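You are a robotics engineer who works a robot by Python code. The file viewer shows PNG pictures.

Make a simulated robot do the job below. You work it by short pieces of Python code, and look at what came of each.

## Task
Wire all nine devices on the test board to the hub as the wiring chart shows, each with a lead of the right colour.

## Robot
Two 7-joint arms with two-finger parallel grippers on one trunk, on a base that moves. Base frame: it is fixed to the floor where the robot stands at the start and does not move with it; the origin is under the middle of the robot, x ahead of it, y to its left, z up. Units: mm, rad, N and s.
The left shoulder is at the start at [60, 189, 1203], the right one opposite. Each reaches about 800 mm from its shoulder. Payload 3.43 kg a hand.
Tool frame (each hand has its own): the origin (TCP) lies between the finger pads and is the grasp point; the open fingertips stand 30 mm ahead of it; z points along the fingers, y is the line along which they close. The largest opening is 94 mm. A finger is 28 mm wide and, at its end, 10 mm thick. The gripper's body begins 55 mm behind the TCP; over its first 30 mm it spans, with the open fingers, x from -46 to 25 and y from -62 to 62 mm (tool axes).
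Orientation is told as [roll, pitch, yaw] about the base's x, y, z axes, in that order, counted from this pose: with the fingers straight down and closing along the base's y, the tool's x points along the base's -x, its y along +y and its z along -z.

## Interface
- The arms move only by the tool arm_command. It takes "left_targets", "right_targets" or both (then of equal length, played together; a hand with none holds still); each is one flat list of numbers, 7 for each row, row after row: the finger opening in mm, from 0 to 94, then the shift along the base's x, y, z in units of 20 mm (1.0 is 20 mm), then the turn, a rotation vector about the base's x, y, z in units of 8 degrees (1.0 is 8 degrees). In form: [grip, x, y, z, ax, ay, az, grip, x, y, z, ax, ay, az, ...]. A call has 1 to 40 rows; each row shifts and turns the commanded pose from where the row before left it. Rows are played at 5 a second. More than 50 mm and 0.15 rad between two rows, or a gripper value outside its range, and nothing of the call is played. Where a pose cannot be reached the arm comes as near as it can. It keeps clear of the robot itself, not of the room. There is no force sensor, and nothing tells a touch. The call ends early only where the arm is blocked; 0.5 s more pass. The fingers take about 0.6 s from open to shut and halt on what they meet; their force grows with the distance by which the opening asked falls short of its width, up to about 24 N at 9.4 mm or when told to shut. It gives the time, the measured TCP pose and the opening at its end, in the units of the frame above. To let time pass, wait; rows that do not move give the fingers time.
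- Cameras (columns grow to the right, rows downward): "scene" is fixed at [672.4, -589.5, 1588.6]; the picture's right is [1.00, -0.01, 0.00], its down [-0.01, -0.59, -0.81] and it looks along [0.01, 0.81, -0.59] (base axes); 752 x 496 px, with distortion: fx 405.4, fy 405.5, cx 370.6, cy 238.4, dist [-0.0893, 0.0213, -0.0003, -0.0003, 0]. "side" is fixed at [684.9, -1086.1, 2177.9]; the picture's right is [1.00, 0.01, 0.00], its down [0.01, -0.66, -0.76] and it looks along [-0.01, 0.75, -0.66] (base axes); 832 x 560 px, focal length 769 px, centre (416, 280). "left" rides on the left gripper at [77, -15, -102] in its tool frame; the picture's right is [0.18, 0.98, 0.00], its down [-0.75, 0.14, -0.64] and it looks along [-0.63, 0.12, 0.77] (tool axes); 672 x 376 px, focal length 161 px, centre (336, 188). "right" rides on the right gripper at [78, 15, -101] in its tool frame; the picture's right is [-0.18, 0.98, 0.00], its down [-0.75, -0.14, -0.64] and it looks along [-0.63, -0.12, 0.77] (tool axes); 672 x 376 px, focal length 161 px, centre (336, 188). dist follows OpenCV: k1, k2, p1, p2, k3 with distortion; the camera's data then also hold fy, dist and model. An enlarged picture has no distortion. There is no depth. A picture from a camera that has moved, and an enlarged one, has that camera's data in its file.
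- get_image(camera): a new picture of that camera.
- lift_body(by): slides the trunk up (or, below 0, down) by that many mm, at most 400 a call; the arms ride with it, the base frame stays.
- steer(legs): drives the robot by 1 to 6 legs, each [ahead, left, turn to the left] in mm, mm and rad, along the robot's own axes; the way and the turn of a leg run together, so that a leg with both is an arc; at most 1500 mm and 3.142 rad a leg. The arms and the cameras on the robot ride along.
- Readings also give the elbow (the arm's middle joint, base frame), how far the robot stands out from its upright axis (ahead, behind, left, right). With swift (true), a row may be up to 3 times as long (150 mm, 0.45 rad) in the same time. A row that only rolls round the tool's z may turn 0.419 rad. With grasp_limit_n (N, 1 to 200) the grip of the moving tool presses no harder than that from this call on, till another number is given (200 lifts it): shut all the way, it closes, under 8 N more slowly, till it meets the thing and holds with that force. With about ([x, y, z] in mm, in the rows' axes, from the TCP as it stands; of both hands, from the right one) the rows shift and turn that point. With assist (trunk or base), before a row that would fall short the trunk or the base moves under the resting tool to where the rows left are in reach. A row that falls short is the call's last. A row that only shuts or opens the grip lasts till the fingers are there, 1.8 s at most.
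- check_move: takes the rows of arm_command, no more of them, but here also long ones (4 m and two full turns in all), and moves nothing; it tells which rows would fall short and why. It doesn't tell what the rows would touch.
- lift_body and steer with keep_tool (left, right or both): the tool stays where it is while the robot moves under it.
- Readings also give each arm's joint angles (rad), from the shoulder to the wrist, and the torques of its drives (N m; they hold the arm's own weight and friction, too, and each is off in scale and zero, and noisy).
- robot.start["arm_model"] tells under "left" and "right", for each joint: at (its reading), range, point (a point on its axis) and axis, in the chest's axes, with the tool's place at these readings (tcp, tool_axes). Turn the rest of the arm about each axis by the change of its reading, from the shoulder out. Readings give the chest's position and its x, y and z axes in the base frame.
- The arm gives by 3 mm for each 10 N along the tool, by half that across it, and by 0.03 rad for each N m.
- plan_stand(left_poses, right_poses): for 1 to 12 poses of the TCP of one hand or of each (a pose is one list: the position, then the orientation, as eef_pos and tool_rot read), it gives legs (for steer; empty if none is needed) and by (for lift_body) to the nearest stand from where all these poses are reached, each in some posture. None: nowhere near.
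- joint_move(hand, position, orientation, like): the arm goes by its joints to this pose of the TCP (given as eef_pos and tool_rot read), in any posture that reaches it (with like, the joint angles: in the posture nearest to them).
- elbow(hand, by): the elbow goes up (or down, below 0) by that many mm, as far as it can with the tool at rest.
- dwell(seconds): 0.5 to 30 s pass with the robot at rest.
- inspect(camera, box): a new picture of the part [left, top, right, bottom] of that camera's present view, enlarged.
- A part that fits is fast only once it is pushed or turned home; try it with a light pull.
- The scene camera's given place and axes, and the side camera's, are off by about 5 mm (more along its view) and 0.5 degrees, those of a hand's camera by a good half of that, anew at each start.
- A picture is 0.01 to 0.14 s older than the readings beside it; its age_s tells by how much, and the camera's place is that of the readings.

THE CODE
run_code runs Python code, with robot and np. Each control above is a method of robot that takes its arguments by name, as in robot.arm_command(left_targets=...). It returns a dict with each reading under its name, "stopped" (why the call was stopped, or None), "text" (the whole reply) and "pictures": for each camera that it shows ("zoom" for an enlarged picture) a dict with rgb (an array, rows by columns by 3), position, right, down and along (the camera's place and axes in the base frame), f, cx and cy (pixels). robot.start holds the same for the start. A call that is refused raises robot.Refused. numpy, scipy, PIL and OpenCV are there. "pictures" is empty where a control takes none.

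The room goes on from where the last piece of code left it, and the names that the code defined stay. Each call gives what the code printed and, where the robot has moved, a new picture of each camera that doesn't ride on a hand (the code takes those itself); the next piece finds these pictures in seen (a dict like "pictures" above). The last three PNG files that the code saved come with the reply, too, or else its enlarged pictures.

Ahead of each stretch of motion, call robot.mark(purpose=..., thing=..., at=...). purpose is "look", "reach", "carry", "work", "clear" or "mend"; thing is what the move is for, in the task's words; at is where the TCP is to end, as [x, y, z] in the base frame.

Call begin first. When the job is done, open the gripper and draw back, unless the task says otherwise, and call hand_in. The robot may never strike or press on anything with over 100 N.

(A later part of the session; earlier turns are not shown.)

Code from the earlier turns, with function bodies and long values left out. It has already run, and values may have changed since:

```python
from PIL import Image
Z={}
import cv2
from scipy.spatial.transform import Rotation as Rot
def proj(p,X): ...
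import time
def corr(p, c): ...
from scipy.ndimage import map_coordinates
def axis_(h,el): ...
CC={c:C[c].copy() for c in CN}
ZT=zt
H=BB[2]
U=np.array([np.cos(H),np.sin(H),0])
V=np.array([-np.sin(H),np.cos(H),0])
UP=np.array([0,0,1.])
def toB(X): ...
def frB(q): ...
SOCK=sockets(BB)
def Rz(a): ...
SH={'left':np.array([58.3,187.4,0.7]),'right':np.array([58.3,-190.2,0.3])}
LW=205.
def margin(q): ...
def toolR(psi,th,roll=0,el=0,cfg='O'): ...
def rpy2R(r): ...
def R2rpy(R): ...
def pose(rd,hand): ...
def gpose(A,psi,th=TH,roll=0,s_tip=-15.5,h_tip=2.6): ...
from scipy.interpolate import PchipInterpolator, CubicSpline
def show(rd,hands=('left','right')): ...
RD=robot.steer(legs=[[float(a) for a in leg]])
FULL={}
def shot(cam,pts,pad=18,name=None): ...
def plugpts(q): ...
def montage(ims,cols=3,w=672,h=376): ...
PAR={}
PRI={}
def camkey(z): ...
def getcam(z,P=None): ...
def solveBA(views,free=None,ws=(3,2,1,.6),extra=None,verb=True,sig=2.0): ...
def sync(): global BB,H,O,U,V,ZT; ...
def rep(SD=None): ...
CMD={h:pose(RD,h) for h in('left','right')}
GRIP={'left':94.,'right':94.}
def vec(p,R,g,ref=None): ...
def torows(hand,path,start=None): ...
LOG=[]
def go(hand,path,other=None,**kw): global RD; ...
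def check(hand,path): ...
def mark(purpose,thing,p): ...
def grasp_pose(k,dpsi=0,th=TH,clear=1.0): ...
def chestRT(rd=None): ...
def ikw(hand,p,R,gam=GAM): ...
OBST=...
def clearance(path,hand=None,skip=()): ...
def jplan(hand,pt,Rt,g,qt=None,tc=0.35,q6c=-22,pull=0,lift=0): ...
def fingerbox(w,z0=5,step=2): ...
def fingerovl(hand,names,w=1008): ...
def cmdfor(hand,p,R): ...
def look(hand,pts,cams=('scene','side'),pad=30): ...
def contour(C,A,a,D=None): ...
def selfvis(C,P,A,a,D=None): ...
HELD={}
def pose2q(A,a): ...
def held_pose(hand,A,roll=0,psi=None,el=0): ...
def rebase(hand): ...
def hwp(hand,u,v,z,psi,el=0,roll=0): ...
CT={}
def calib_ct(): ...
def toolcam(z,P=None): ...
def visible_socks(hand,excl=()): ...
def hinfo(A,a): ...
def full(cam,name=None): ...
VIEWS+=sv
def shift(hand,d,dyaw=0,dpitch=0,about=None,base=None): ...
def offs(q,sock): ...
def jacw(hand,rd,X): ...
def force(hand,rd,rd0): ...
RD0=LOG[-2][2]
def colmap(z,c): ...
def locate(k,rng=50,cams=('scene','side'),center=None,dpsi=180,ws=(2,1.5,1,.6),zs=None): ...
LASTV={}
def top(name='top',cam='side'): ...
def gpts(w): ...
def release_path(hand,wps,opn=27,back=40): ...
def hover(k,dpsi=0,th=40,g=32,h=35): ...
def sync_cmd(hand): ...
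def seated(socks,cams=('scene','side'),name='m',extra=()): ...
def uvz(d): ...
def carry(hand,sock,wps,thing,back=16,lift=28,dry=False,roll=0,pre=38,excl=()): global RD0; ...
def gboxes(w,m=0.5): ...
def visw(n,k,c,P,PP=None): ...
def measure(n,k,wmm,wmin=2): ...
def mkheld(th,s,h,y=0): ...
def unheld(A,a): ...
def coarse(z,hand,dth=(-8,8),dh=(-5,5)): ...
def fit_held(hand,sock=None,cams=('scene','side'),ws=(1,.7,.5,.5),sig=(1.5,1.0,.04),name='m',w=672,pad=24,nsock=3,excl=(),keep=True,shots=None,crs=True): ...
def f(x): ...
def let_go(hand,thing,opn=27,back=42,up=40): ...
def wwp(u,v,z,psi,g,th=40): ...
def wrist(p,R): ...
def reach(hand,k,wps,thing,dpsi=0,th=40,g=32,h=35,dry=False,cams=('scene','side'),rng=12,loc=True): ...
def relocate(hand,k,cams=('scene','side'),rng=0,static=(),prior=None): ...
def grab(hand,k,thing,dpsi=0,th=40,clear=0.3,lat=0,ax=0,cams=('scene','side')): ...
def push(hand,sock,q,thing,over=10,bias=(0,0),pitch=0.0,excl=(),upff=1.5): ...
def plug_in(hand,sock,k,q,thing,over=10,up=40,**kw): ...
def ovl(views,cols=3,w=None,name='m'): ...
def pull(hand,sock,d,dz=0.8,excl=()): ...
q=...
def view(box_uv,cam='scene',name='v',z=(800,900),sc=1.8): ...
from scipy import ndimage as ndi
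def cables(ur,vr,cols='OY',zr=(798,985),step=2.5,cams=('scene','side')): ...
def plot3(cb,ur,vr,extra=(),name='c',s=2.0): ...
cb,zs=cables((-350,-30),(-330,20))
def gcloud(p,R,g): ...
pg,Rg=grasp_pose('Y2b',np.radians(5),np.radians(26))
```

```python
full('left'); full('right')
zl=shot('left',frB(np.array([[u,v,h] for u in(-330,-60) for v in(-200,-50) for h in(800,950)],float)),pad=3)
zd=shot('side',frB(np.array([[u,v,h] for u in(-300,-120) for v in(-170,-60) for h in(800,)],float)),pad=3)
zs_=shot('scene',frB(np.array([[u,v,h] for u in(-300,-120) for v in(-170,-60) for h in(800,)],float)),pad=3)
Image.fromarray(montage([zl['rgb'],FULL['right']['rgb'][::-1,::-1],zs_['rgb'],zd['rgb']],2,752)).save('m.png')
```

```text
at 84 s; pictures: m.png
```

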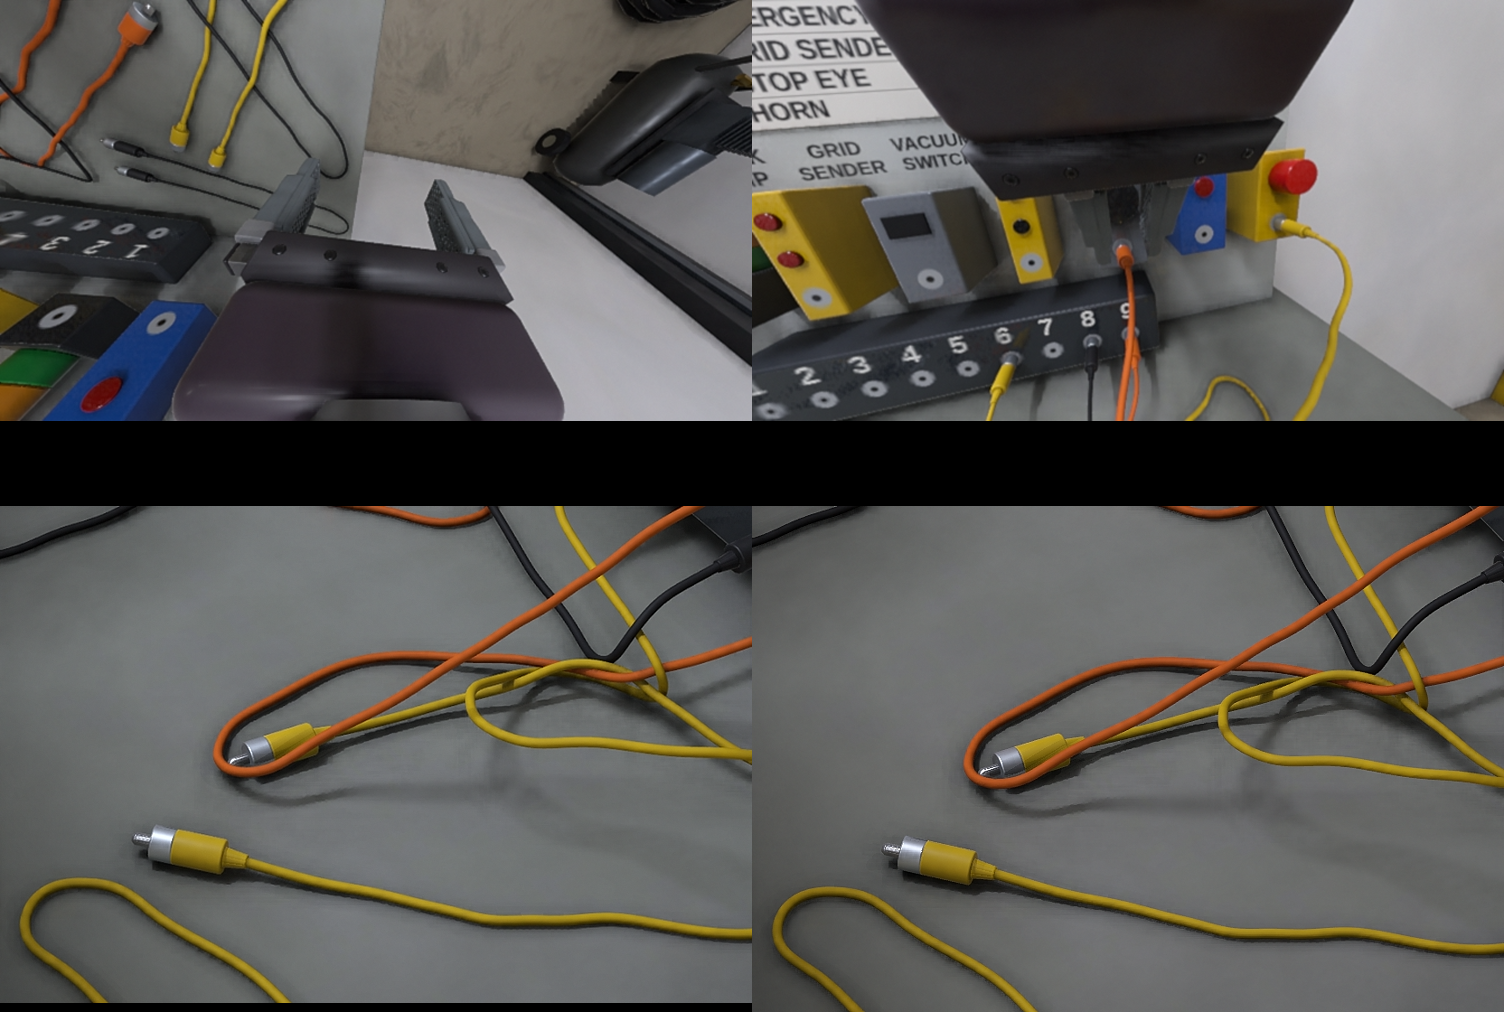

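```python
for th in (26,32,38):
  for dps in (-15,-10,-5,0,5,10,15,20):
    pg,Rg=grasp_pose('Y2b',np.radians(dps),np.radians(th)); s='th %d dpsi %3d'%(th,dps)
    for h in('left','right'):
        q=ikw(h,pg,Rg)[1]; m=margin(q); i=np.argmax(m); s+=' | %s m %.2f n %d q %s'%(h[0],m[i],(m>0.02).sum()*2,np.degrees(q[i]).round()) if m[i]>0 else ' | -'
    print(s)
```

```text
th 26 dpsi -15 | - | r m 0.17 n 20 q [  -8.   66.    7.  101. -154.  -31.    6.]
th 26 dpsi -10 | - | r m 0.11 n 12 q [  -9.   72.   -4.  106. -158.  -31.    5.]
th 26 dpsi  -5 | - | r m 0.04 n 4 q [ -10.   64.   12.   96. -162.  -33.    6.]
th 26 dpsi   0 | l m 0.00 n 0 q [ -39.   74.    8.   67. -164.  -54.   19.] | -
th 26 dpsi   5 | l m 0.05 n 10 q [ -38.   78.   -1.   75. -161.  -51.   21.] | -
th 26 dpsi  10 | l m 0.09 n 22 q [ -37.   72.   11.   69. -159.  -51.   23.] | -
th 26 dpsi  15 | l m 0.14 n 24 q [ -37.   74.    5.   75. -156.  -48.   24.] | -
th 26 dpsi  20 | l m 0.18 n 26 q [ -36.   69.   15.   70. -154.  -47.   27.] | -
th 32 dpsi -15 | - | r m 0.13 n 22 q [  -6.   66.   13.   91. -157.  -41.    7.]
th 32 dpsi -10 | - | r m 0.08 n 12 q [  -8.   70.    4.   95. -160.  -41.    6.]
th 32 dpsi  -5 | - | r m 0.01 n 0 q [  -9.   66.   15.   88. -163.  -43.    6.]
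th 32 dpsi   0 | l m 0.02 n 0 q [ -38.   82.    2.   62. -163.  -63.   18.] | -
th 32 dpsi   5 | l m 0.07 n 22 q [ -37.   84.   -6.   69. -160.  -61.   20.] | -
th 32 dpsi  10 | l m 0.11 n 20 q [ -36.   76.   11.   61. -158.  -60.   22.] | -
th 32 dpsi  15 | l m 0.15 n 22 q [ -35.   76.    8.   65. -155.  -57.   24.] | -
th 32 dpsi  20 | l m 0.21 n 22 q [ -34.   76.    6.   69. -152.  -55.   25.] | -
th 38 dpsi -15 | - | r m 0.11 n 30 q [  -5.   75.    1.   92. -158.  -49.    7.]
th 38 dpsi -10 | - | r m 0.05 n 10 q [  -6.   71.   10.   85. -161.  -51.    7.]
th 38 dpsi  -5 | - | r m 0.01 n 0 q [  -8.   76.   -1.   90. -164.  -51.    6.]
th 38 dpsi   0 | l m 0.03 n 16 q [ -37.   85.    7.   48. -162.  -75.   19.] | -
th 38 dpsi   5 | l m 0.08 n 18 q [ -36.   84.    7.   51. -160.  -72.   20.] | -
th 38 dpsi  10 | l m 0.12 n 18 q [ -34.   83.    7.   54. -157.  -70.   22.] | -
th 38 dpsi  15 | l m 0.17 n 18 q [ -33.   81.    8.   57. -154.  -67.   23.] | -
th 38 dpsi  20 | l m 0.22 n 20 q [ -32.   79.   10.   59. -151.  -64.   24.] | -
at 84 s; pictures: none, as the robot has not moved
```

```python
def plan(hand,wps,vmax=40.,wmax=0.135,start=None,nmin=2,ease=2.5):
    p0,R0_,g0=start or (*CMD[hand],GRIP[hand]); X=[vec(p0,R0_,g0)]
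    for p,R,g in wps: X.append(vec(p,R,g,X[-1][5]))
    X=np.array(X); d=np.diff(X,axis=0); L=np.maximum(np.maximum(np.linalg.norm(d[:,:3],axis=1)/vmax,np.linalg.norm(d[:,3:6],axis=1)/wmax),0.05)
    s=np.r_[0,np.cumsum(L**0.85)]; Xb=X.copy(); Xb[:,:3]=toB(X[:,:3]); f=PchipInterpolator(s,Xb) ; D=f(np.linspace(0,s[-1],600)); D[:,:3]=frB(D[:,:3])
    Rs=Rot.from_euler('xyz',D[:,3:6]); dl=np.maximum(np.linalg.norm(np.diff(D[:,:3],axis=0),axis=1)/vmax,(Rs[1:]*Rs[:-1].inv()).magnitude()/wmax)+1e-9
    c=np.r_[0,np.cumsum(dl)]; T=c[-1]; n=nmin
    while True:
        i=np.arange(n)+.5; v=np.minimum(1,np.minimum(i,n-i)/ease)
        if v.sum()>=T: break
        n+=1
    at=np.cumsum(v)/v.sum()*T; Y=np.stack([np.interp(at,c,D[:,j]) for j in range(7)],1); Y[-1]=X[-1]
    return [(y[:3],rpy2R(y[3:6]),float(np.clip(y[6],0,94))) for y in Y]
def inplane(hand,az,rad,z,th,spin,g):
    """tool in the arm's own plane: az from u, wrist radius and height, tilt, spin about the tool's axis"""
    c,Rc=chestRT(); S=Rc@SH[hand]+c; a=H+np.radians(az); R=toolR(a,np.radians(th),cfg='U')@Rz(np.radians(spin)); W=S+rad*axis_(a,0); W[2]=z
    return (W+LW*R[:,2],R,g)
CMD['left']=pose(RD,'left'); hv=hover('Y2b',12,28,23); print(wrist(*hv[:2]))
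w1=[inplane('left',37,405,1146,10,38,85),inplane('left',28,345,1142,22,30,70),inplane('left',16,300,1135,34,22,55)]
wl=w1+[wwp(-235,180,1122,-50,40,36),wwp(-205,70,1105,-105,30,33),wwp(-170,-40,1085,-148,24,30),hv]
pl_=plan('left',wl); print(clearance(pl_))
for q in pl_[::3]: print(toB(q[0]).round(),np.degrees(R2rpy(q[1])-[0,0,H]).round())
pr_=plan('right',[wwp(-245,-260,1165,22,28,40),wwp(-245,-370,1120,70,30,40)]); print(clearance(pr_),toB(pr_[-1][0]))
def check2(pl,pr):
    n=max(len(pl),len(pr)); pl=pl+[pl[-1]]*(n-len(pl)); pr=pr+[pr[-1]]*(n-len(pr)); k=int(np.ceil(n/40))
    return robot.check_move(left_targets=torows('left',pl[::-1][::k][::-1]),right_targets=torows('right',pr[::-1][::k][::-1]))['text']
pg,Rg=grasp_pose('Y2b',np.radians(12),np.radians(28))
print(check2(pl_+[(pg,Rg,23)],pr_))
```

```text
[-142.  -93. 1047.]
finger-table 36@30; body-plugP8 70@30; body-plugP6 74@30; body-plugD7 84@30; body-dev6 85@30; of 31
[-185.  497.  944.] [ 1. -1. -0.]
[-154.  399.  950.] [ 11. -17.  -3.]
[-125.  287.  965.] [ 14. -32. -12.]
[-137.  181.  962.] [  6. -35. -28.]
[-155.   97.  957.] [  0. -36. -47.]
[-186.   31.  949.] [ -0. -35. -70.]
[-221.  -17.  939.] [ -0. -34. -93.]
[-242.  -56.  928.] [  -0.  -32. -116.]
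[-255.  -88.  915.] [   0.  -31. -139.]
[-252.  -99.  890.] [   0.  -29. -162.]
[-238. -101.  866.] [   0.  -28. -176.]
finger-plugD7 23@0; finger-horn 31@0; finger-dev7 39@0; finger-dev8 58@0; finger-dev6 59@0; of 12 [-199.932 -246.175  962.961]
every row is in reach
at 84 s; pictures: scene, side
```

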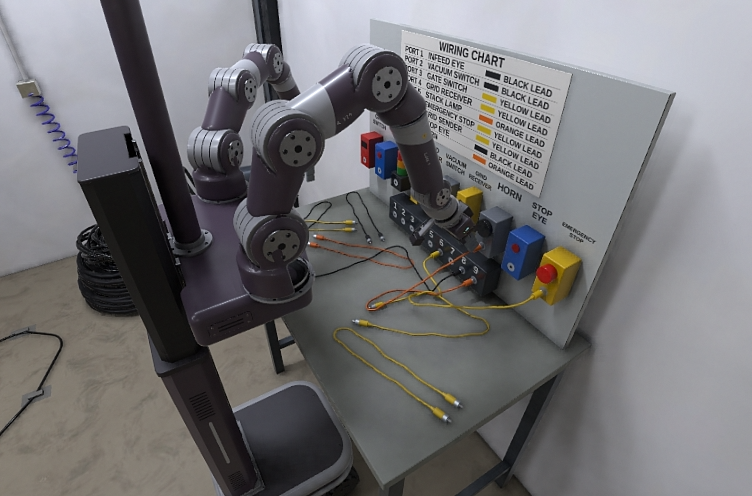

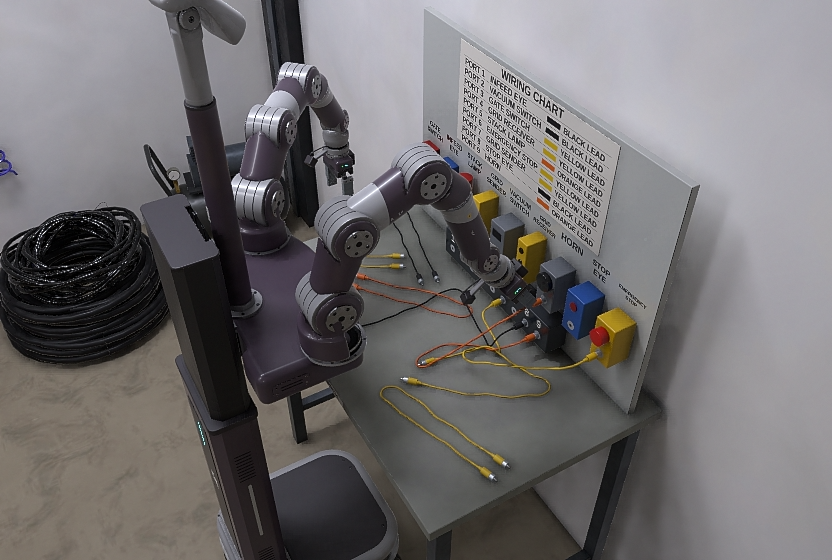

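```python
pr_=plan('right',[wwp(-245,-270,1165,22,28,40),wwp(-245,-400,1120,72,30,40)])
test=plan('left',[(pg+[0,0,30],Rg,0),wwp(-165,-30,1085,-135,0,28),wwp(-185,20,1085,-75,0,28),(*gpose(SOCK['P4']-30*U,H,np.radians(28)),0),(*gpose(SOCK['P4']+5*U,H,np.radians(28)),0)],start=(pg,Rg,0))
t=check2(pl_+[(pg,Rg,23)]+test,pr_); print(t, clearance(test[1:]))
if 'every row' in t:
    mark('reach','yellow lead',pg); go('left',pl_,other=pr_); show(RD)
    relocate('left','Y2b',cams=('right','scene','side'))
    full('left','lf')
```

```text
every row is in reach finger-hub 0@26; body-dev5 10@26; body-dev4 10@26; finger-table 32@0; finger-dev4 34@26; of 27
left 31 rows t=91.8 at [-236.2 -100.7  867.8] err [ 1.5 -0.1  1.7] rot [-0.2  0.3 -0. ] grip 23.2 q [ -36.   67.    9.   74. -157.  -54.   23.] chest 1199  left joints allow a turn about the tool's z of: [3.316, -2.443] right joints allow a turn about the tool's z of: [2.618, -3.491]
t 91.8 stopped None base [352.9, 94.7, 0.542] chest z 1199.1
  left B [-236.2 -100.7  867.8] rpy [   0.   -28.4 -175.7] grip 23.2 q [ -36.   67.    9.   74. -157.  -54.   23.]
  right B [-204.3 -276.9  964.6] rpy [  0.5 -39.8  71.6] grip 29.9 q [  37.   39.   18.  110. -122.  -46.   18.]
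fit: l322/Y2b_225:70,0.5 r323/Y2b_225:61,1.3 s324/Y2b_225:68,0.5 d325/Y2b_225:58,0.5
 -> Y2b [-267.5  -98.   804.8] [173.   -1.2] vs before [-0.4 -0.2  0.4] cam [ 1.6 -2.3 -0.9] track [1.3 0.1 0.8]
at 92 s; pictures: scene, side, m.png, lf.png
```

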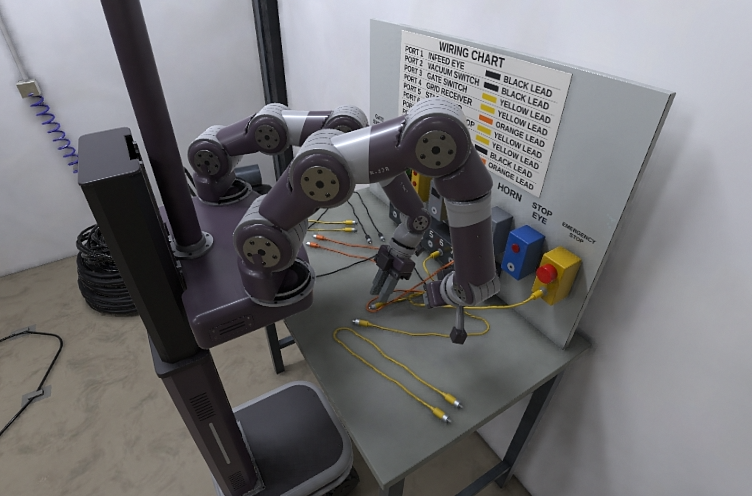

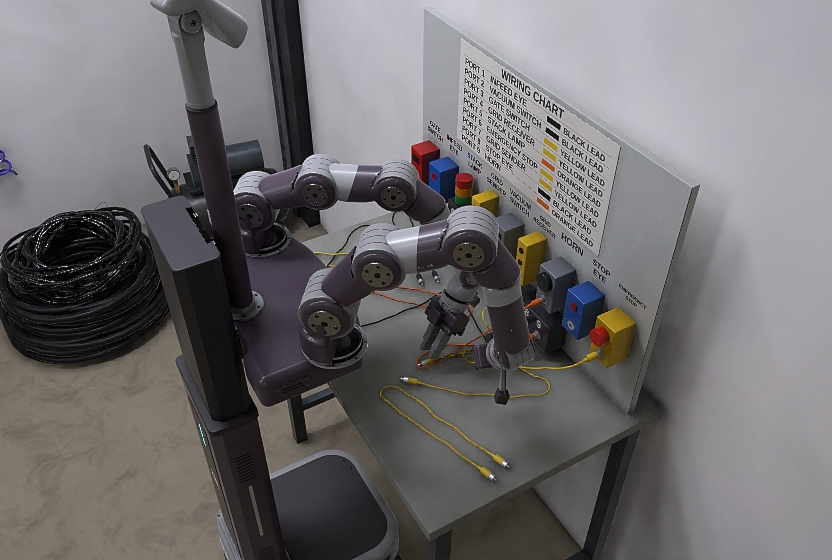

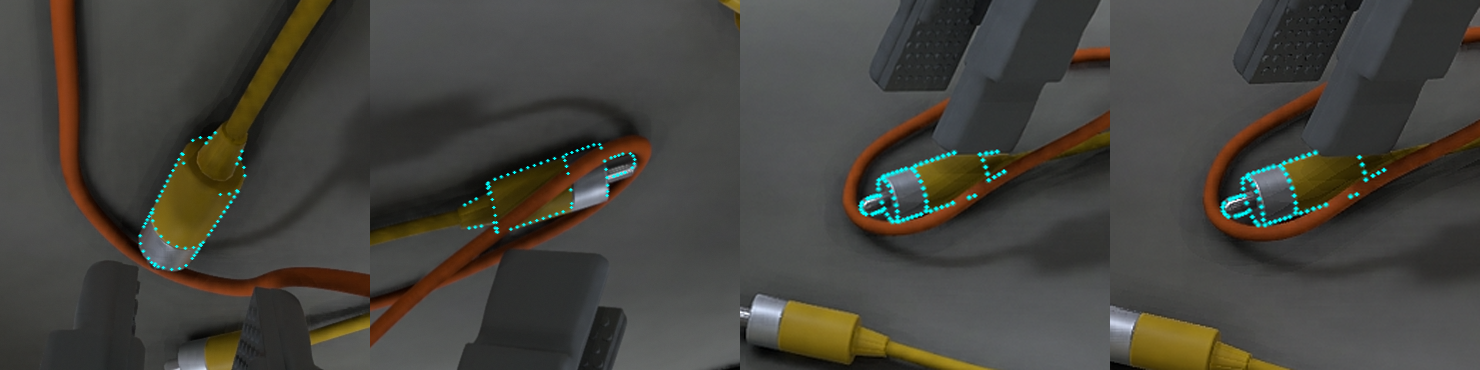

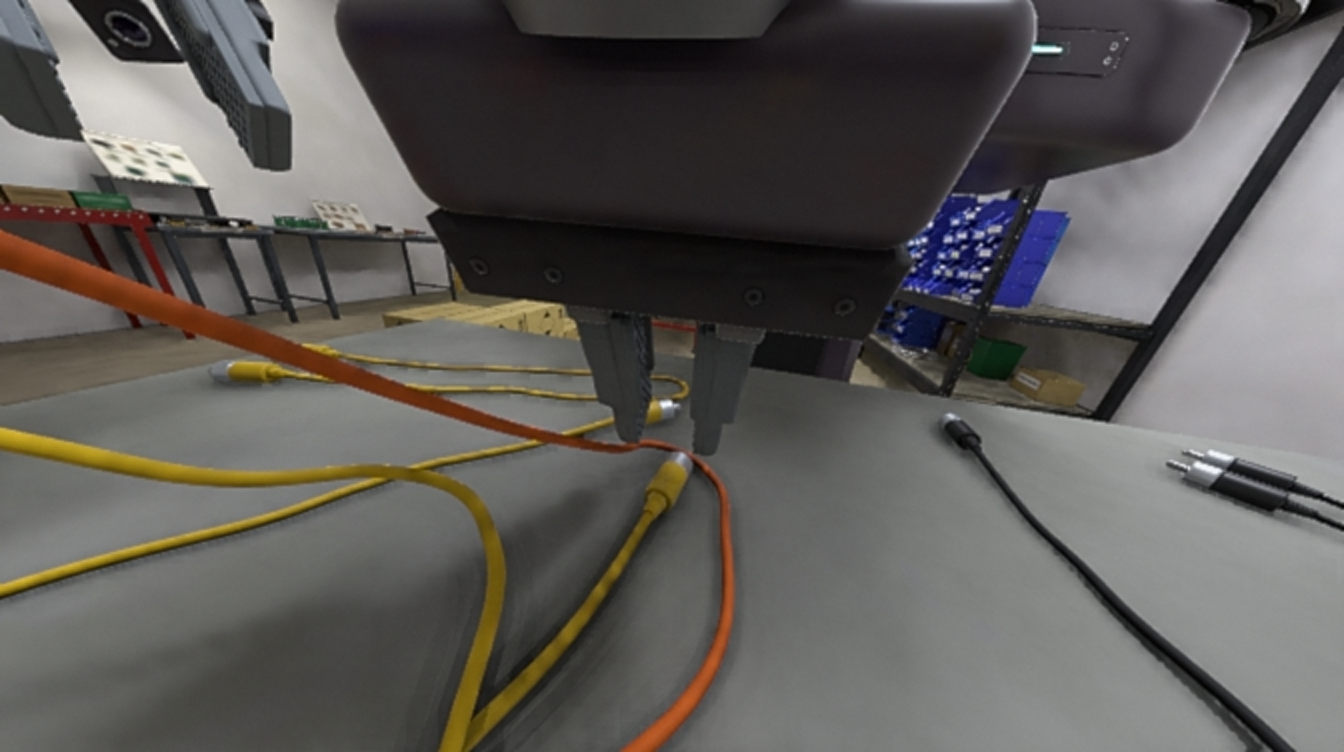

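```python
nv=list(LASTV['Y2b']); ck=camkey(Z[nv[0][0]])
for k in ['B3b','B1a','B1b','Y4a','Y4b']:
    c=getcam(Z[nv[0][0]]); uv=proj(corr(FULL['left'],CC['left']),PAR[k][:3])[0]
    if 5<uv[0]<667 and 5<uv[1]<371: nv.append((shot('left',plugpts(PAR[k]))['name'],k))
print(nv)
for k in PRI:
    if k.startswith('n_'): PRI[k]=(np.zeros(6),np.array([.6,.6,.6,.0012,.0012,.0012]))
sockv=[(z['name'],s) for z,s in []]
for n,s in [('r198','P5'),('r199','P4'),('r200','P8'),('r227','D8'),('r228','D7'),('r229','P8'),('r268','P7'),('r269','P5'),('r270','P4'),('r297','D6'),('r298','D8'),('r299','D5'),('r303','D6'),('r304','D8'),('r305','D5'),('r274','P7'),('r275','D5')]: sockv.append((n,s))
VIEWS+=nv+sockv
t0=time.time(); SD=solveBA(VIEWS,ws=(2,1,.6,.6)); rep(SD); print(time.time()-t0,PAR[ck])
PAR['Y2b']=PAR[nv[0][1]].copy(); sync(); calib_ct(); print(CT['left'][2:],CT['right'][2:])
ovl(nv)
def cables2(zs,ur,vr,zr,c,step=1.5):
    G=np.stack(np.meshgrid(np.arange(*ur,step),np.arange(*vr,step),np.arange(*zr,step),indexing='ij'),-1).reshape(-1,3); X=frB(G); ok=np.ones(len(X),bool)
    for z in zs:
        cc=getcam(z); m=colmap(z,c)>0.5; uv=proj(cc,X); ok&=map_coordinates(m.astype(np.float32),uv.T[::-1],order=0)>0.5
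    return G[ok]
cs=frB(np.array([[u,v,h] for u in(-295,-200) for v in(-150,-55) for h in(798,850)],float))
zs=[shot(c,cs,pad=3) for c in('left','scene','right')]
oc=cables2(zs[:2],(-300,-190),(-160,-50),(797,870),'O')
pg,Rg=grasp_pose('Y2b',np.radians(11.3),np.radians(28),2)
plot3({'O':oc},(-300,-180),(-170,-40),extra=[toB(gpts(23)[0]@Rg.T+pg)],s=4)
```

```text
[('l322', 'Y2b_225'), ('r323', 'Y2b_225'), ('s324', 'Y2b_225'), ('d325', 'Y2b_225'), ('l326', 'B3b'), ('l327', 'B1a'), ('l328', 'B1b'), ('l329', 'Y4a'), ('l330', 'Y4b')]
fit: rp2/D4:60,0.8 r323/Y2b_225:68,0.8 l326/B3b:67,1.1 l327/B1a:69,0.8 r305/D5:60,0.8 r275/D5:54,1.2
scene [-4.508  3.11   1.393] [ 0.081 -0.274 -0.471] [0.925 0.816 0.896]
side [-1.945  0.955  2.185] [-0.269 -0.132 -0.076] [1.552 1.081 1.55 ]
left [ 0.214 -2.858 -3.724] [-0.122 -0.181 -0.027] [0.474 0.785 0.589]
right [-0.614  3.307  4.508] [-0.083 -0.027 -0.126] [0.338 0.753 0.366]
board [856.409 392.399   0.539 852.969 971.889  47.983  97.973   0.092  -0.064  11.214   3.131] zt 805.2325081168858 dim [ 7.387  7.418 10.036 21.616  4.532  3.108  2.501  9.001]
sd [0.329 0.337 0.001 0.831 0.778] [0.832]
8.783263444900513 [ 0.299 -1.28   0.349  0.001  0.    -0.001]
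(array([1.06 , 0.738, 0.762]), 4) (array([0.888, 0.818, 0.826]), 32)
at 92 s; pictures: m.png, c.png
```

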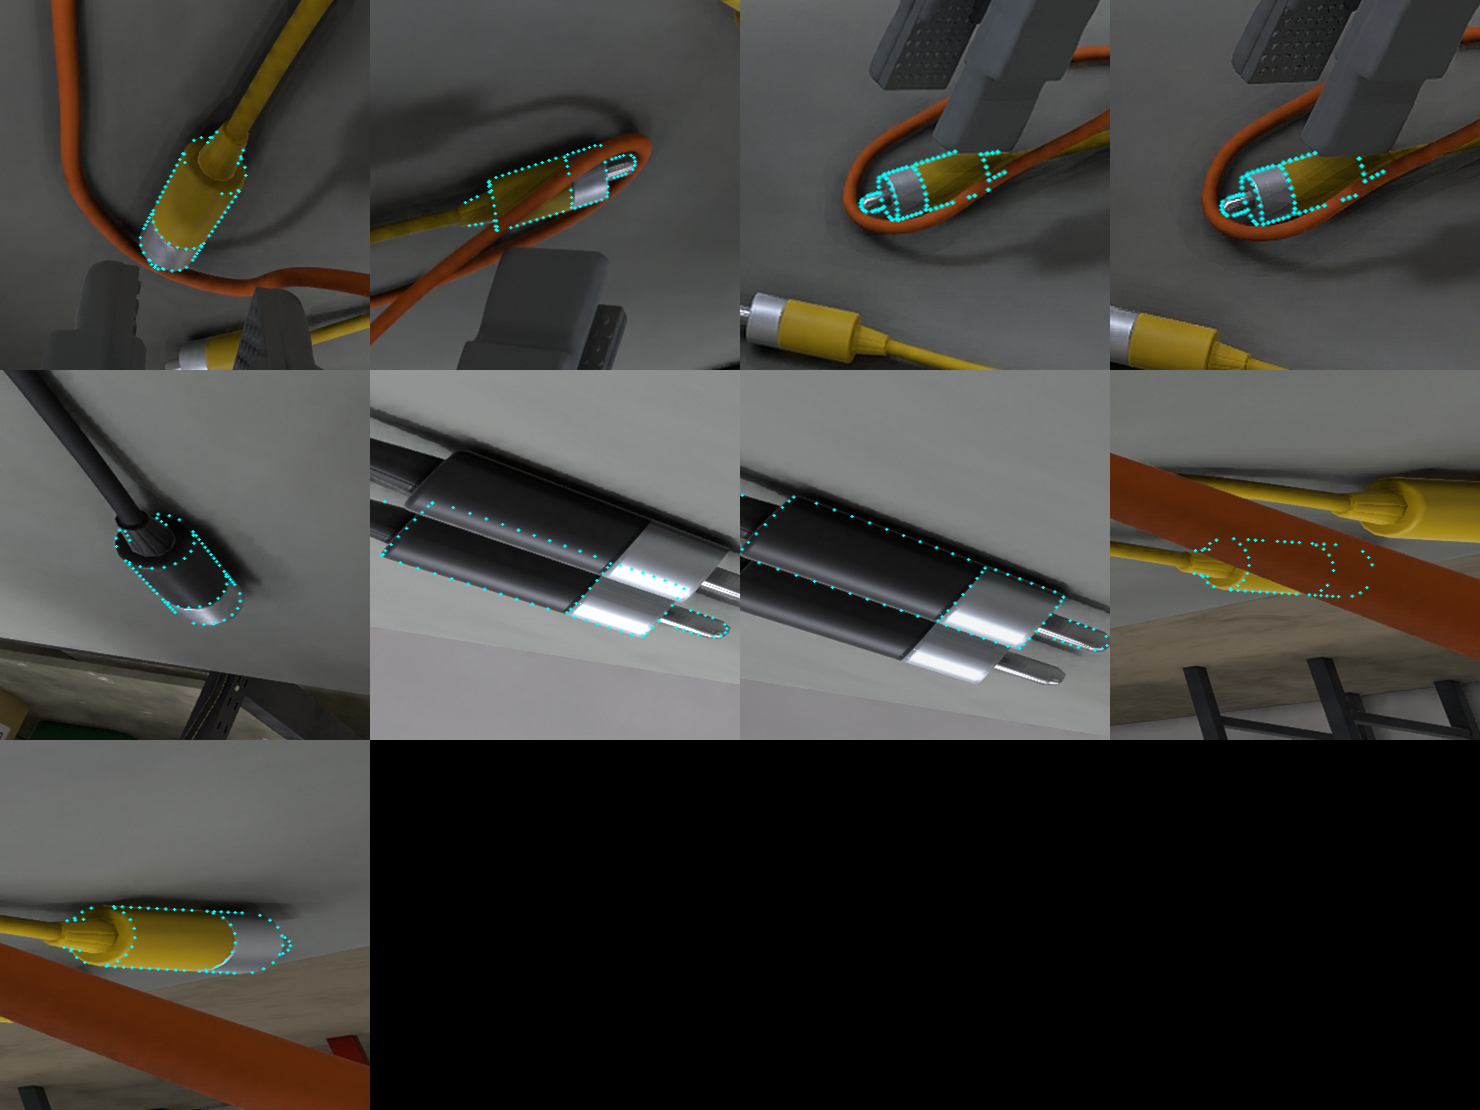

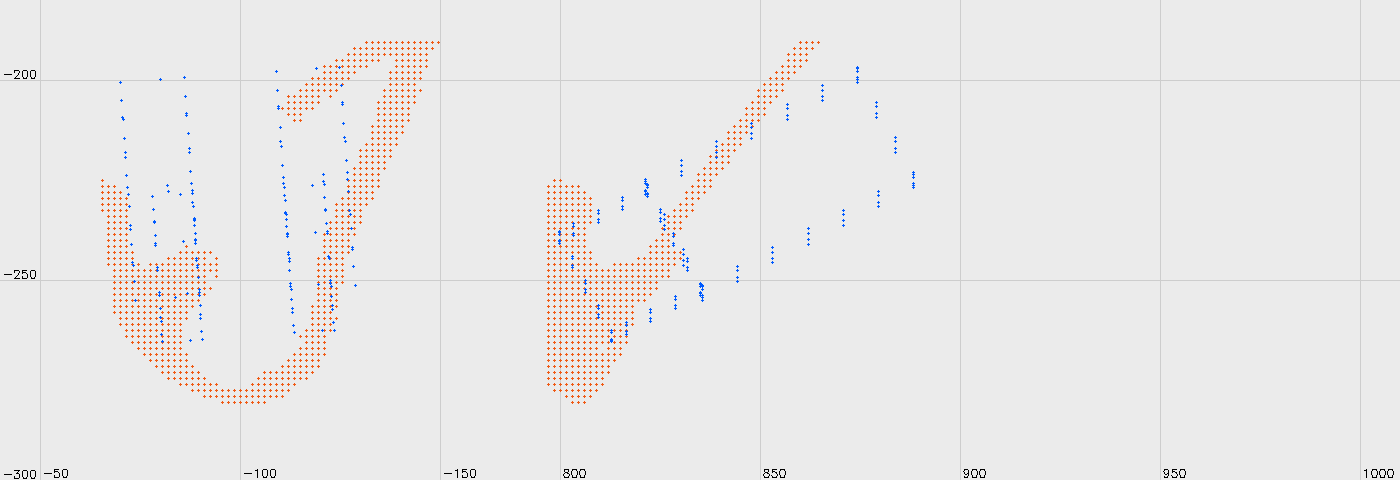

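```python
VIEWS[:]=[v for v in VIEWS if v[0] not in('l329',)]
OBST['table'][1][2]=ZT-7.4
ok=grab('left','Y2b','yellow lead',11,28,clear=1.8,lat=-0.7,cams=('right','scene','side')); print(ok, force('left',RD,LOG[-2][2]))
```

```text
left 5 rows t=93.4 at [-238.4 -100.8  833.2] err [-0.3 -0.3  1.8] rot [-0.2  0.2 -0.2] grip 13.7 q [ -37.   72.    9.   70. -158.  -52.   23.] chest 1199  left joints allow a turn about the tool's z of: [3.316, -2.618]
coarse 6.69 theta 28.8 h 1.81
fit: l335/H31:30,0.6 r336/H31:21,0.9 s337/H31:38,0.4 d338/H31:37,0.4
held: theta 28.6 s_tip -15.2 h_tip 1.9 y -0.1 yaw -0.2 | was theta 27.8 s_tip -15.0 h_tip 1.8 y 0.0 yaw 0.0 | sd [0.17 0.32 0.35] [0.4 0.6] cam [-0.4 -0.5  0.5] [ 0.1 -0.3 -0.1] tool-read [-0.6  0.1  1. ]
True [-0.3 -0.3  0. ]
at 93 s; pictures: scene, side, g.png
```

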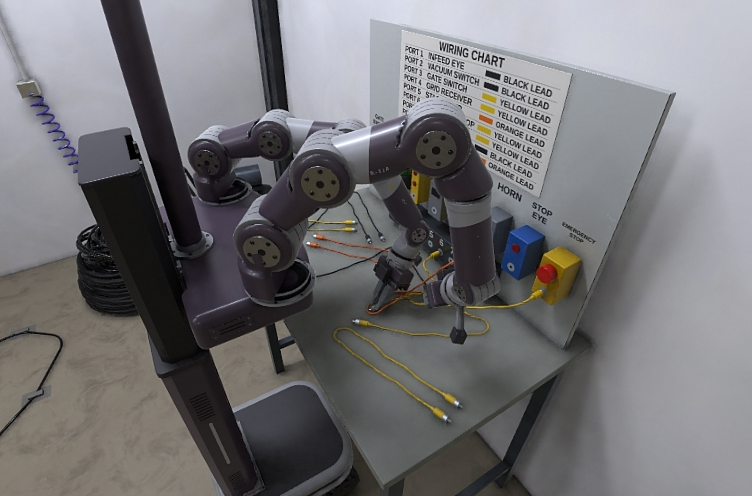

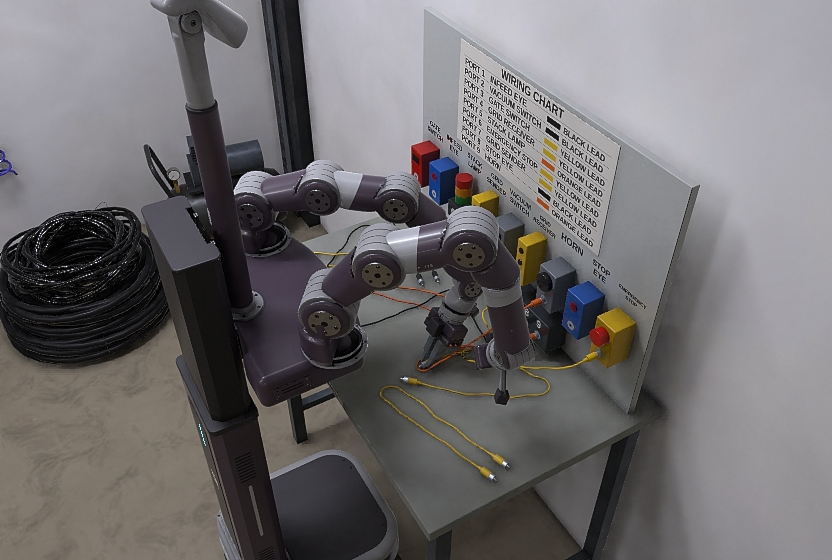

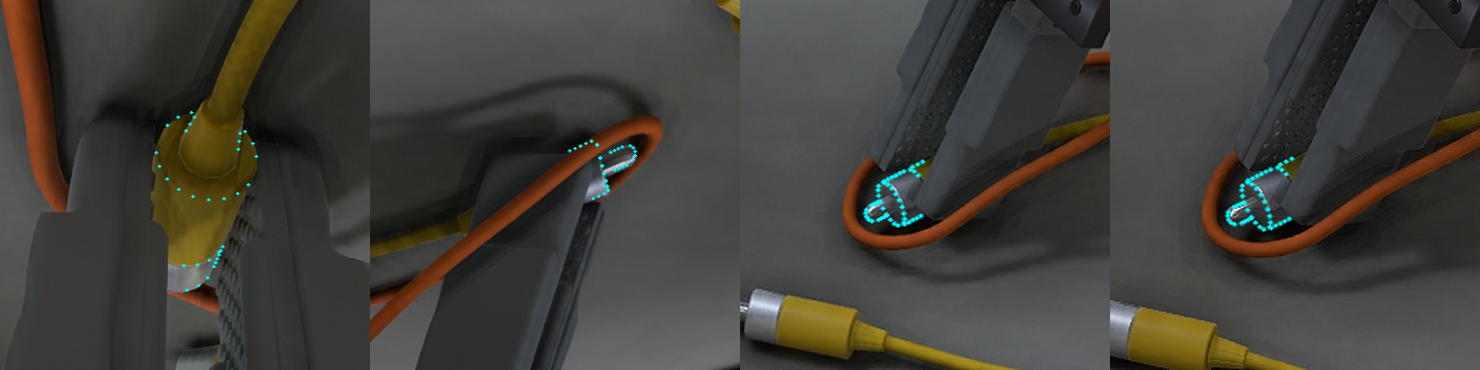

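```python
def carry(hand,sock,wps,thing,back=16,lift=(0,0,28),dry=False,roll=0,pre=38,excl=(),other=None,cams=('scene','side')):
    global RD0
    p,R=CMD[hand]; rl=np.radians(roll)
    end=held_pose(hand,SOCK[sock]-back*U,rl); near=held_pose(hand,SOCK[sock]-(back+pre*.6)*U+UP*.5,rl)
    path=plan(hand,[(p+lift[0]*U+lift[1]*V+lift[2]*UP,R,0)]+wps+[(*near,0),(*end,0)])
    print(clearance(path[1:])); t=check(hand,path+[(*held_pose(hand,SOCK[sock]+8*U,rl),0)]); print(t)
    if dry or 'every row' not in t: return path
    mark('carry',thing,held_pose(hand,SOCK[sock],rl)[0]); go(hand,path,other=other); RD0=RD
    q=fit_held(hand,sock,sig=(.5,.6,.02),excl=(sock,)+tuple(excl),cams=cams); print('track',uvz(HELD[hand+'_tool'][0]-CMD[hand][0]).round(1))
    return q
q=carry('left','P4',[wwp(-165,-5,1072,-135,0,28.6),wwp(-185,55,1080,-78,0,28.6)],'yellow lead to hub port 4',lift=(6,3,30),cams=('right','scene','side'))
```

```text
finger-hub 19@25; finger-table 31@0; body-dev5 32@25; body-dev4 32@25; finger-dev5 53@25; of 26
every row is in reach
left 27 rows t=99.3 at [-45.7  48.  880.9] err [-0.1  0.  -0.3] rot [-0. -0. -0.] grip 13.7 q [-20.  46.  33.  81.  52. -12. -34.] chest 1199  left joints allow a turn about the tool's z of: [2.618, -5.236]
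coarse 6.64 theta 28.6 h 1.88
fit: l339/H32:34,0.4 r340/H32:20,0.2 s341/H32:16,0.3 d342/H32:16,0.6 l343/P5:60,0.3 l344/P2:60,0.4 l345/D6:60,0.5 l339/P4:7,0.1
held: theta 28.2 s_tip -15.4 h_tip 1.9 y -0.1 yaw -0.1 | was theta 28.6 s_tip -15.2 h_tip 1.9 y -0.1 yaw -0.2 | sd [0.22 0.24 0.3 ] [0.3 0.5] cam [ 0.6  0.1 -0.7] [-1.2  0.4  1.3] tool-read [-2.3  0.5  1.1]
collar from P4: u -18.1 v 0.44 z 0.90; yaw 0.0 pitch 0.4
track [-2.4  0.5  0.8]
at 99 s; pictures: scene, side, m.png
```

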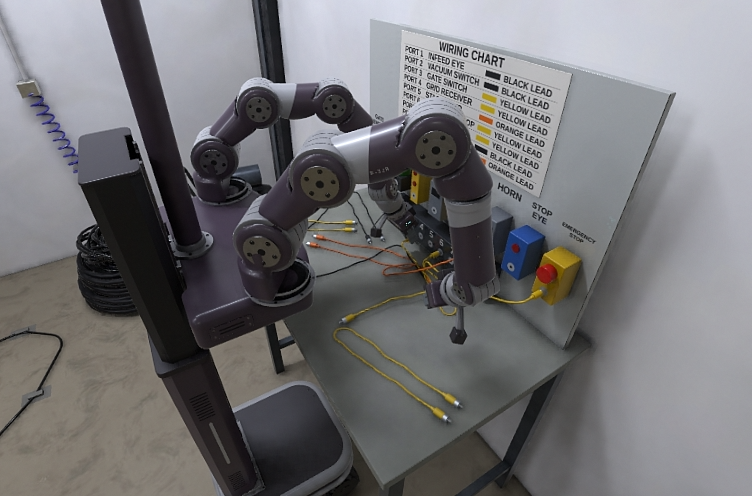

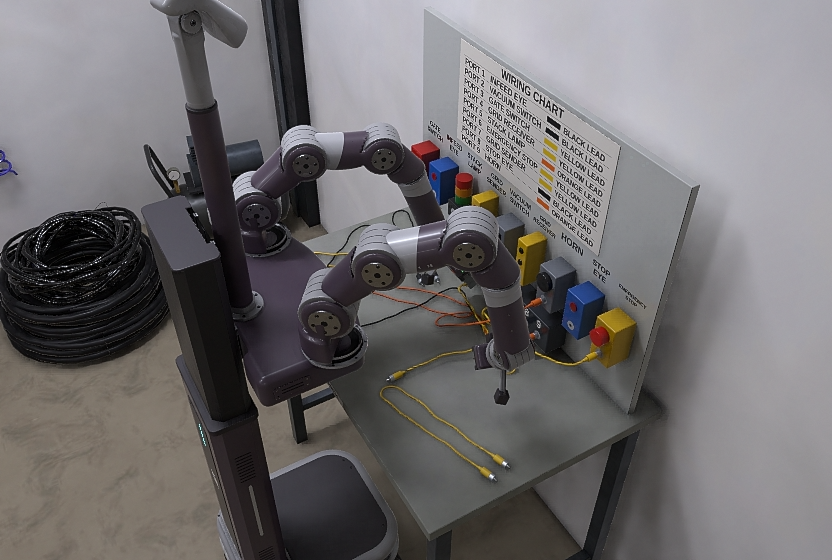

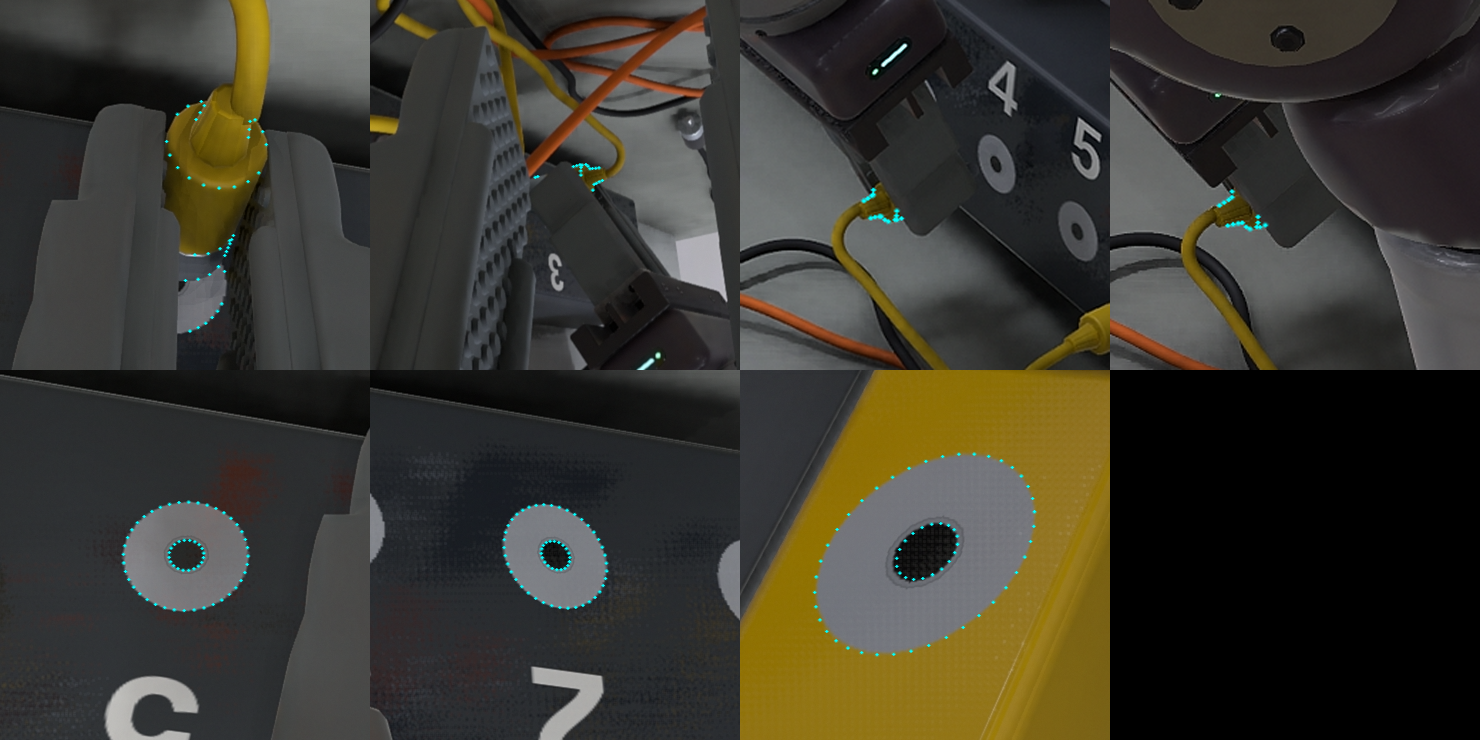

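```python
if plug_in('left','P4','Y2b',q,'yellow lead',over=10.5,up=50):
    seated(['P4','P6','P8','P9','D7','D9'],cams=('scene',)); view(((-420,-40),(-320,60)),z=(800,)); full('right','rf')
```

```text
left 8 rows t=101.0 at [-26.7  48.4 881.3] err [-10.    0.9  -0. ] rot [-0.5  1.1 -0.1] grip 13.6 q [-19.  57.  15.  86.  67.  -9. -50.] chest 1199  left joints allow a turn about the tool's z of: [2.269, -5.411]
force [17.8  1.9  2.9]
coarse 6.34 theta 29.2 h 2.13
fit: l346/H33:33,0.5 s347/H33:17,0.5 d348/H33:17,0.4 l349/P5:60,0.3 l350/P3:50,0.5 l351/D6:60,0.5 l346/P4:4,0.3
held: theta 29.0 s_tip -15.6 h_tip 2.1 y -0.0 yaw -0.0 | was theta 28.2 s_tip -15.4 h_tip 1.9 y -0.1 yaw -0.1 | sd [0.29 0.31 0.33] [0.4 0.5] cam [-0.1 -0.5  0.2] [-0.8 -1.4  0.9] tool-read [-2.3 -0.5  1.1]
collar from P4: u 0.1 v 0.01 z -0.03; yaw -0.0 pitch -2.1
left 3 rows t=101.9 at [-27.   46.5 881.5] err [ 3.2 -1.1  1. ] rot [0.1 0.4 0.1] grip 13.6 q [-20.  53.  22.  84.  61. -11. -43.] chest 1199  left joints allow a turn about the tool's z of: [2.443, -5.411]
pull force [-3.5 -1.6  7.2] hand moved [-0.2 -2.   0.2]
coarse 6.48 theta 29.0 h 2.13
fit: l352/H34:34,0.6 l353/P5:60,0.3 l354/P3:50,0.4 l355/D6:60,0.6 l352/P4:4,0.3
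held: theta 28.9 s_tip -15.6 h_tip 2.1 y -0.0 yaw -0.0 | was theta 29.0 s_tip -15.6 h_tip 2.1 y -0.0 yaw -0.0 | sd [0.47 0.42 0.39] [0.4 0.5] cam [ 0.4 -0.6 -0.3] [-0.4 -1.4  0.8] tool-read [-2.6  1.3  0.4]
collar from P4: u 0.0 v -0.04 z 0.02; yaw 0.2 pitch -1.0
left 4 rows t=103.4 at [-57.4  47.  914.2] err [-0.2 -0.5  1.5] rot [ 0.2 -0.2  0.1] grip 26.9 q [-21.  42.  29.  89.  56. -12. -36.] chest 1199  left joints allow a turn about the tool's z of: [2.618, -5.236]
fit: s356/S_P4:60,0.4
P4 collar offset [ 0.4 -0.1 -0.1] yaw,pitch [0.8 1.2]
fit: s357/S_P6:71,0.4
P6 collar offset [-0.  -0.1 -0.1] yaw,pitch [1.1 2.2]
fit: s358/S_P8:0,-1.0
P8 collar offset [0. 0. 0.] yaw,pitch [0. 0.]
fit: s359/S_P9:0,-1.0
P9 collar offset [0. 0. 0.] yaw,pitch [0. 0.]
fit: s360/S_D7:0,-1.0
D7 collar offset [ 0.4 -0.   0. ] yaw,pitch [ 0.1 -0.1]
fit: s361/S_D9:69,0.3
D9 collar offset [-1.6 -0.  -0.1] yaw,pitch [-0.4  0.1]
at 103 s; pictures: scene, side, m.png, v.png, rf.png
```

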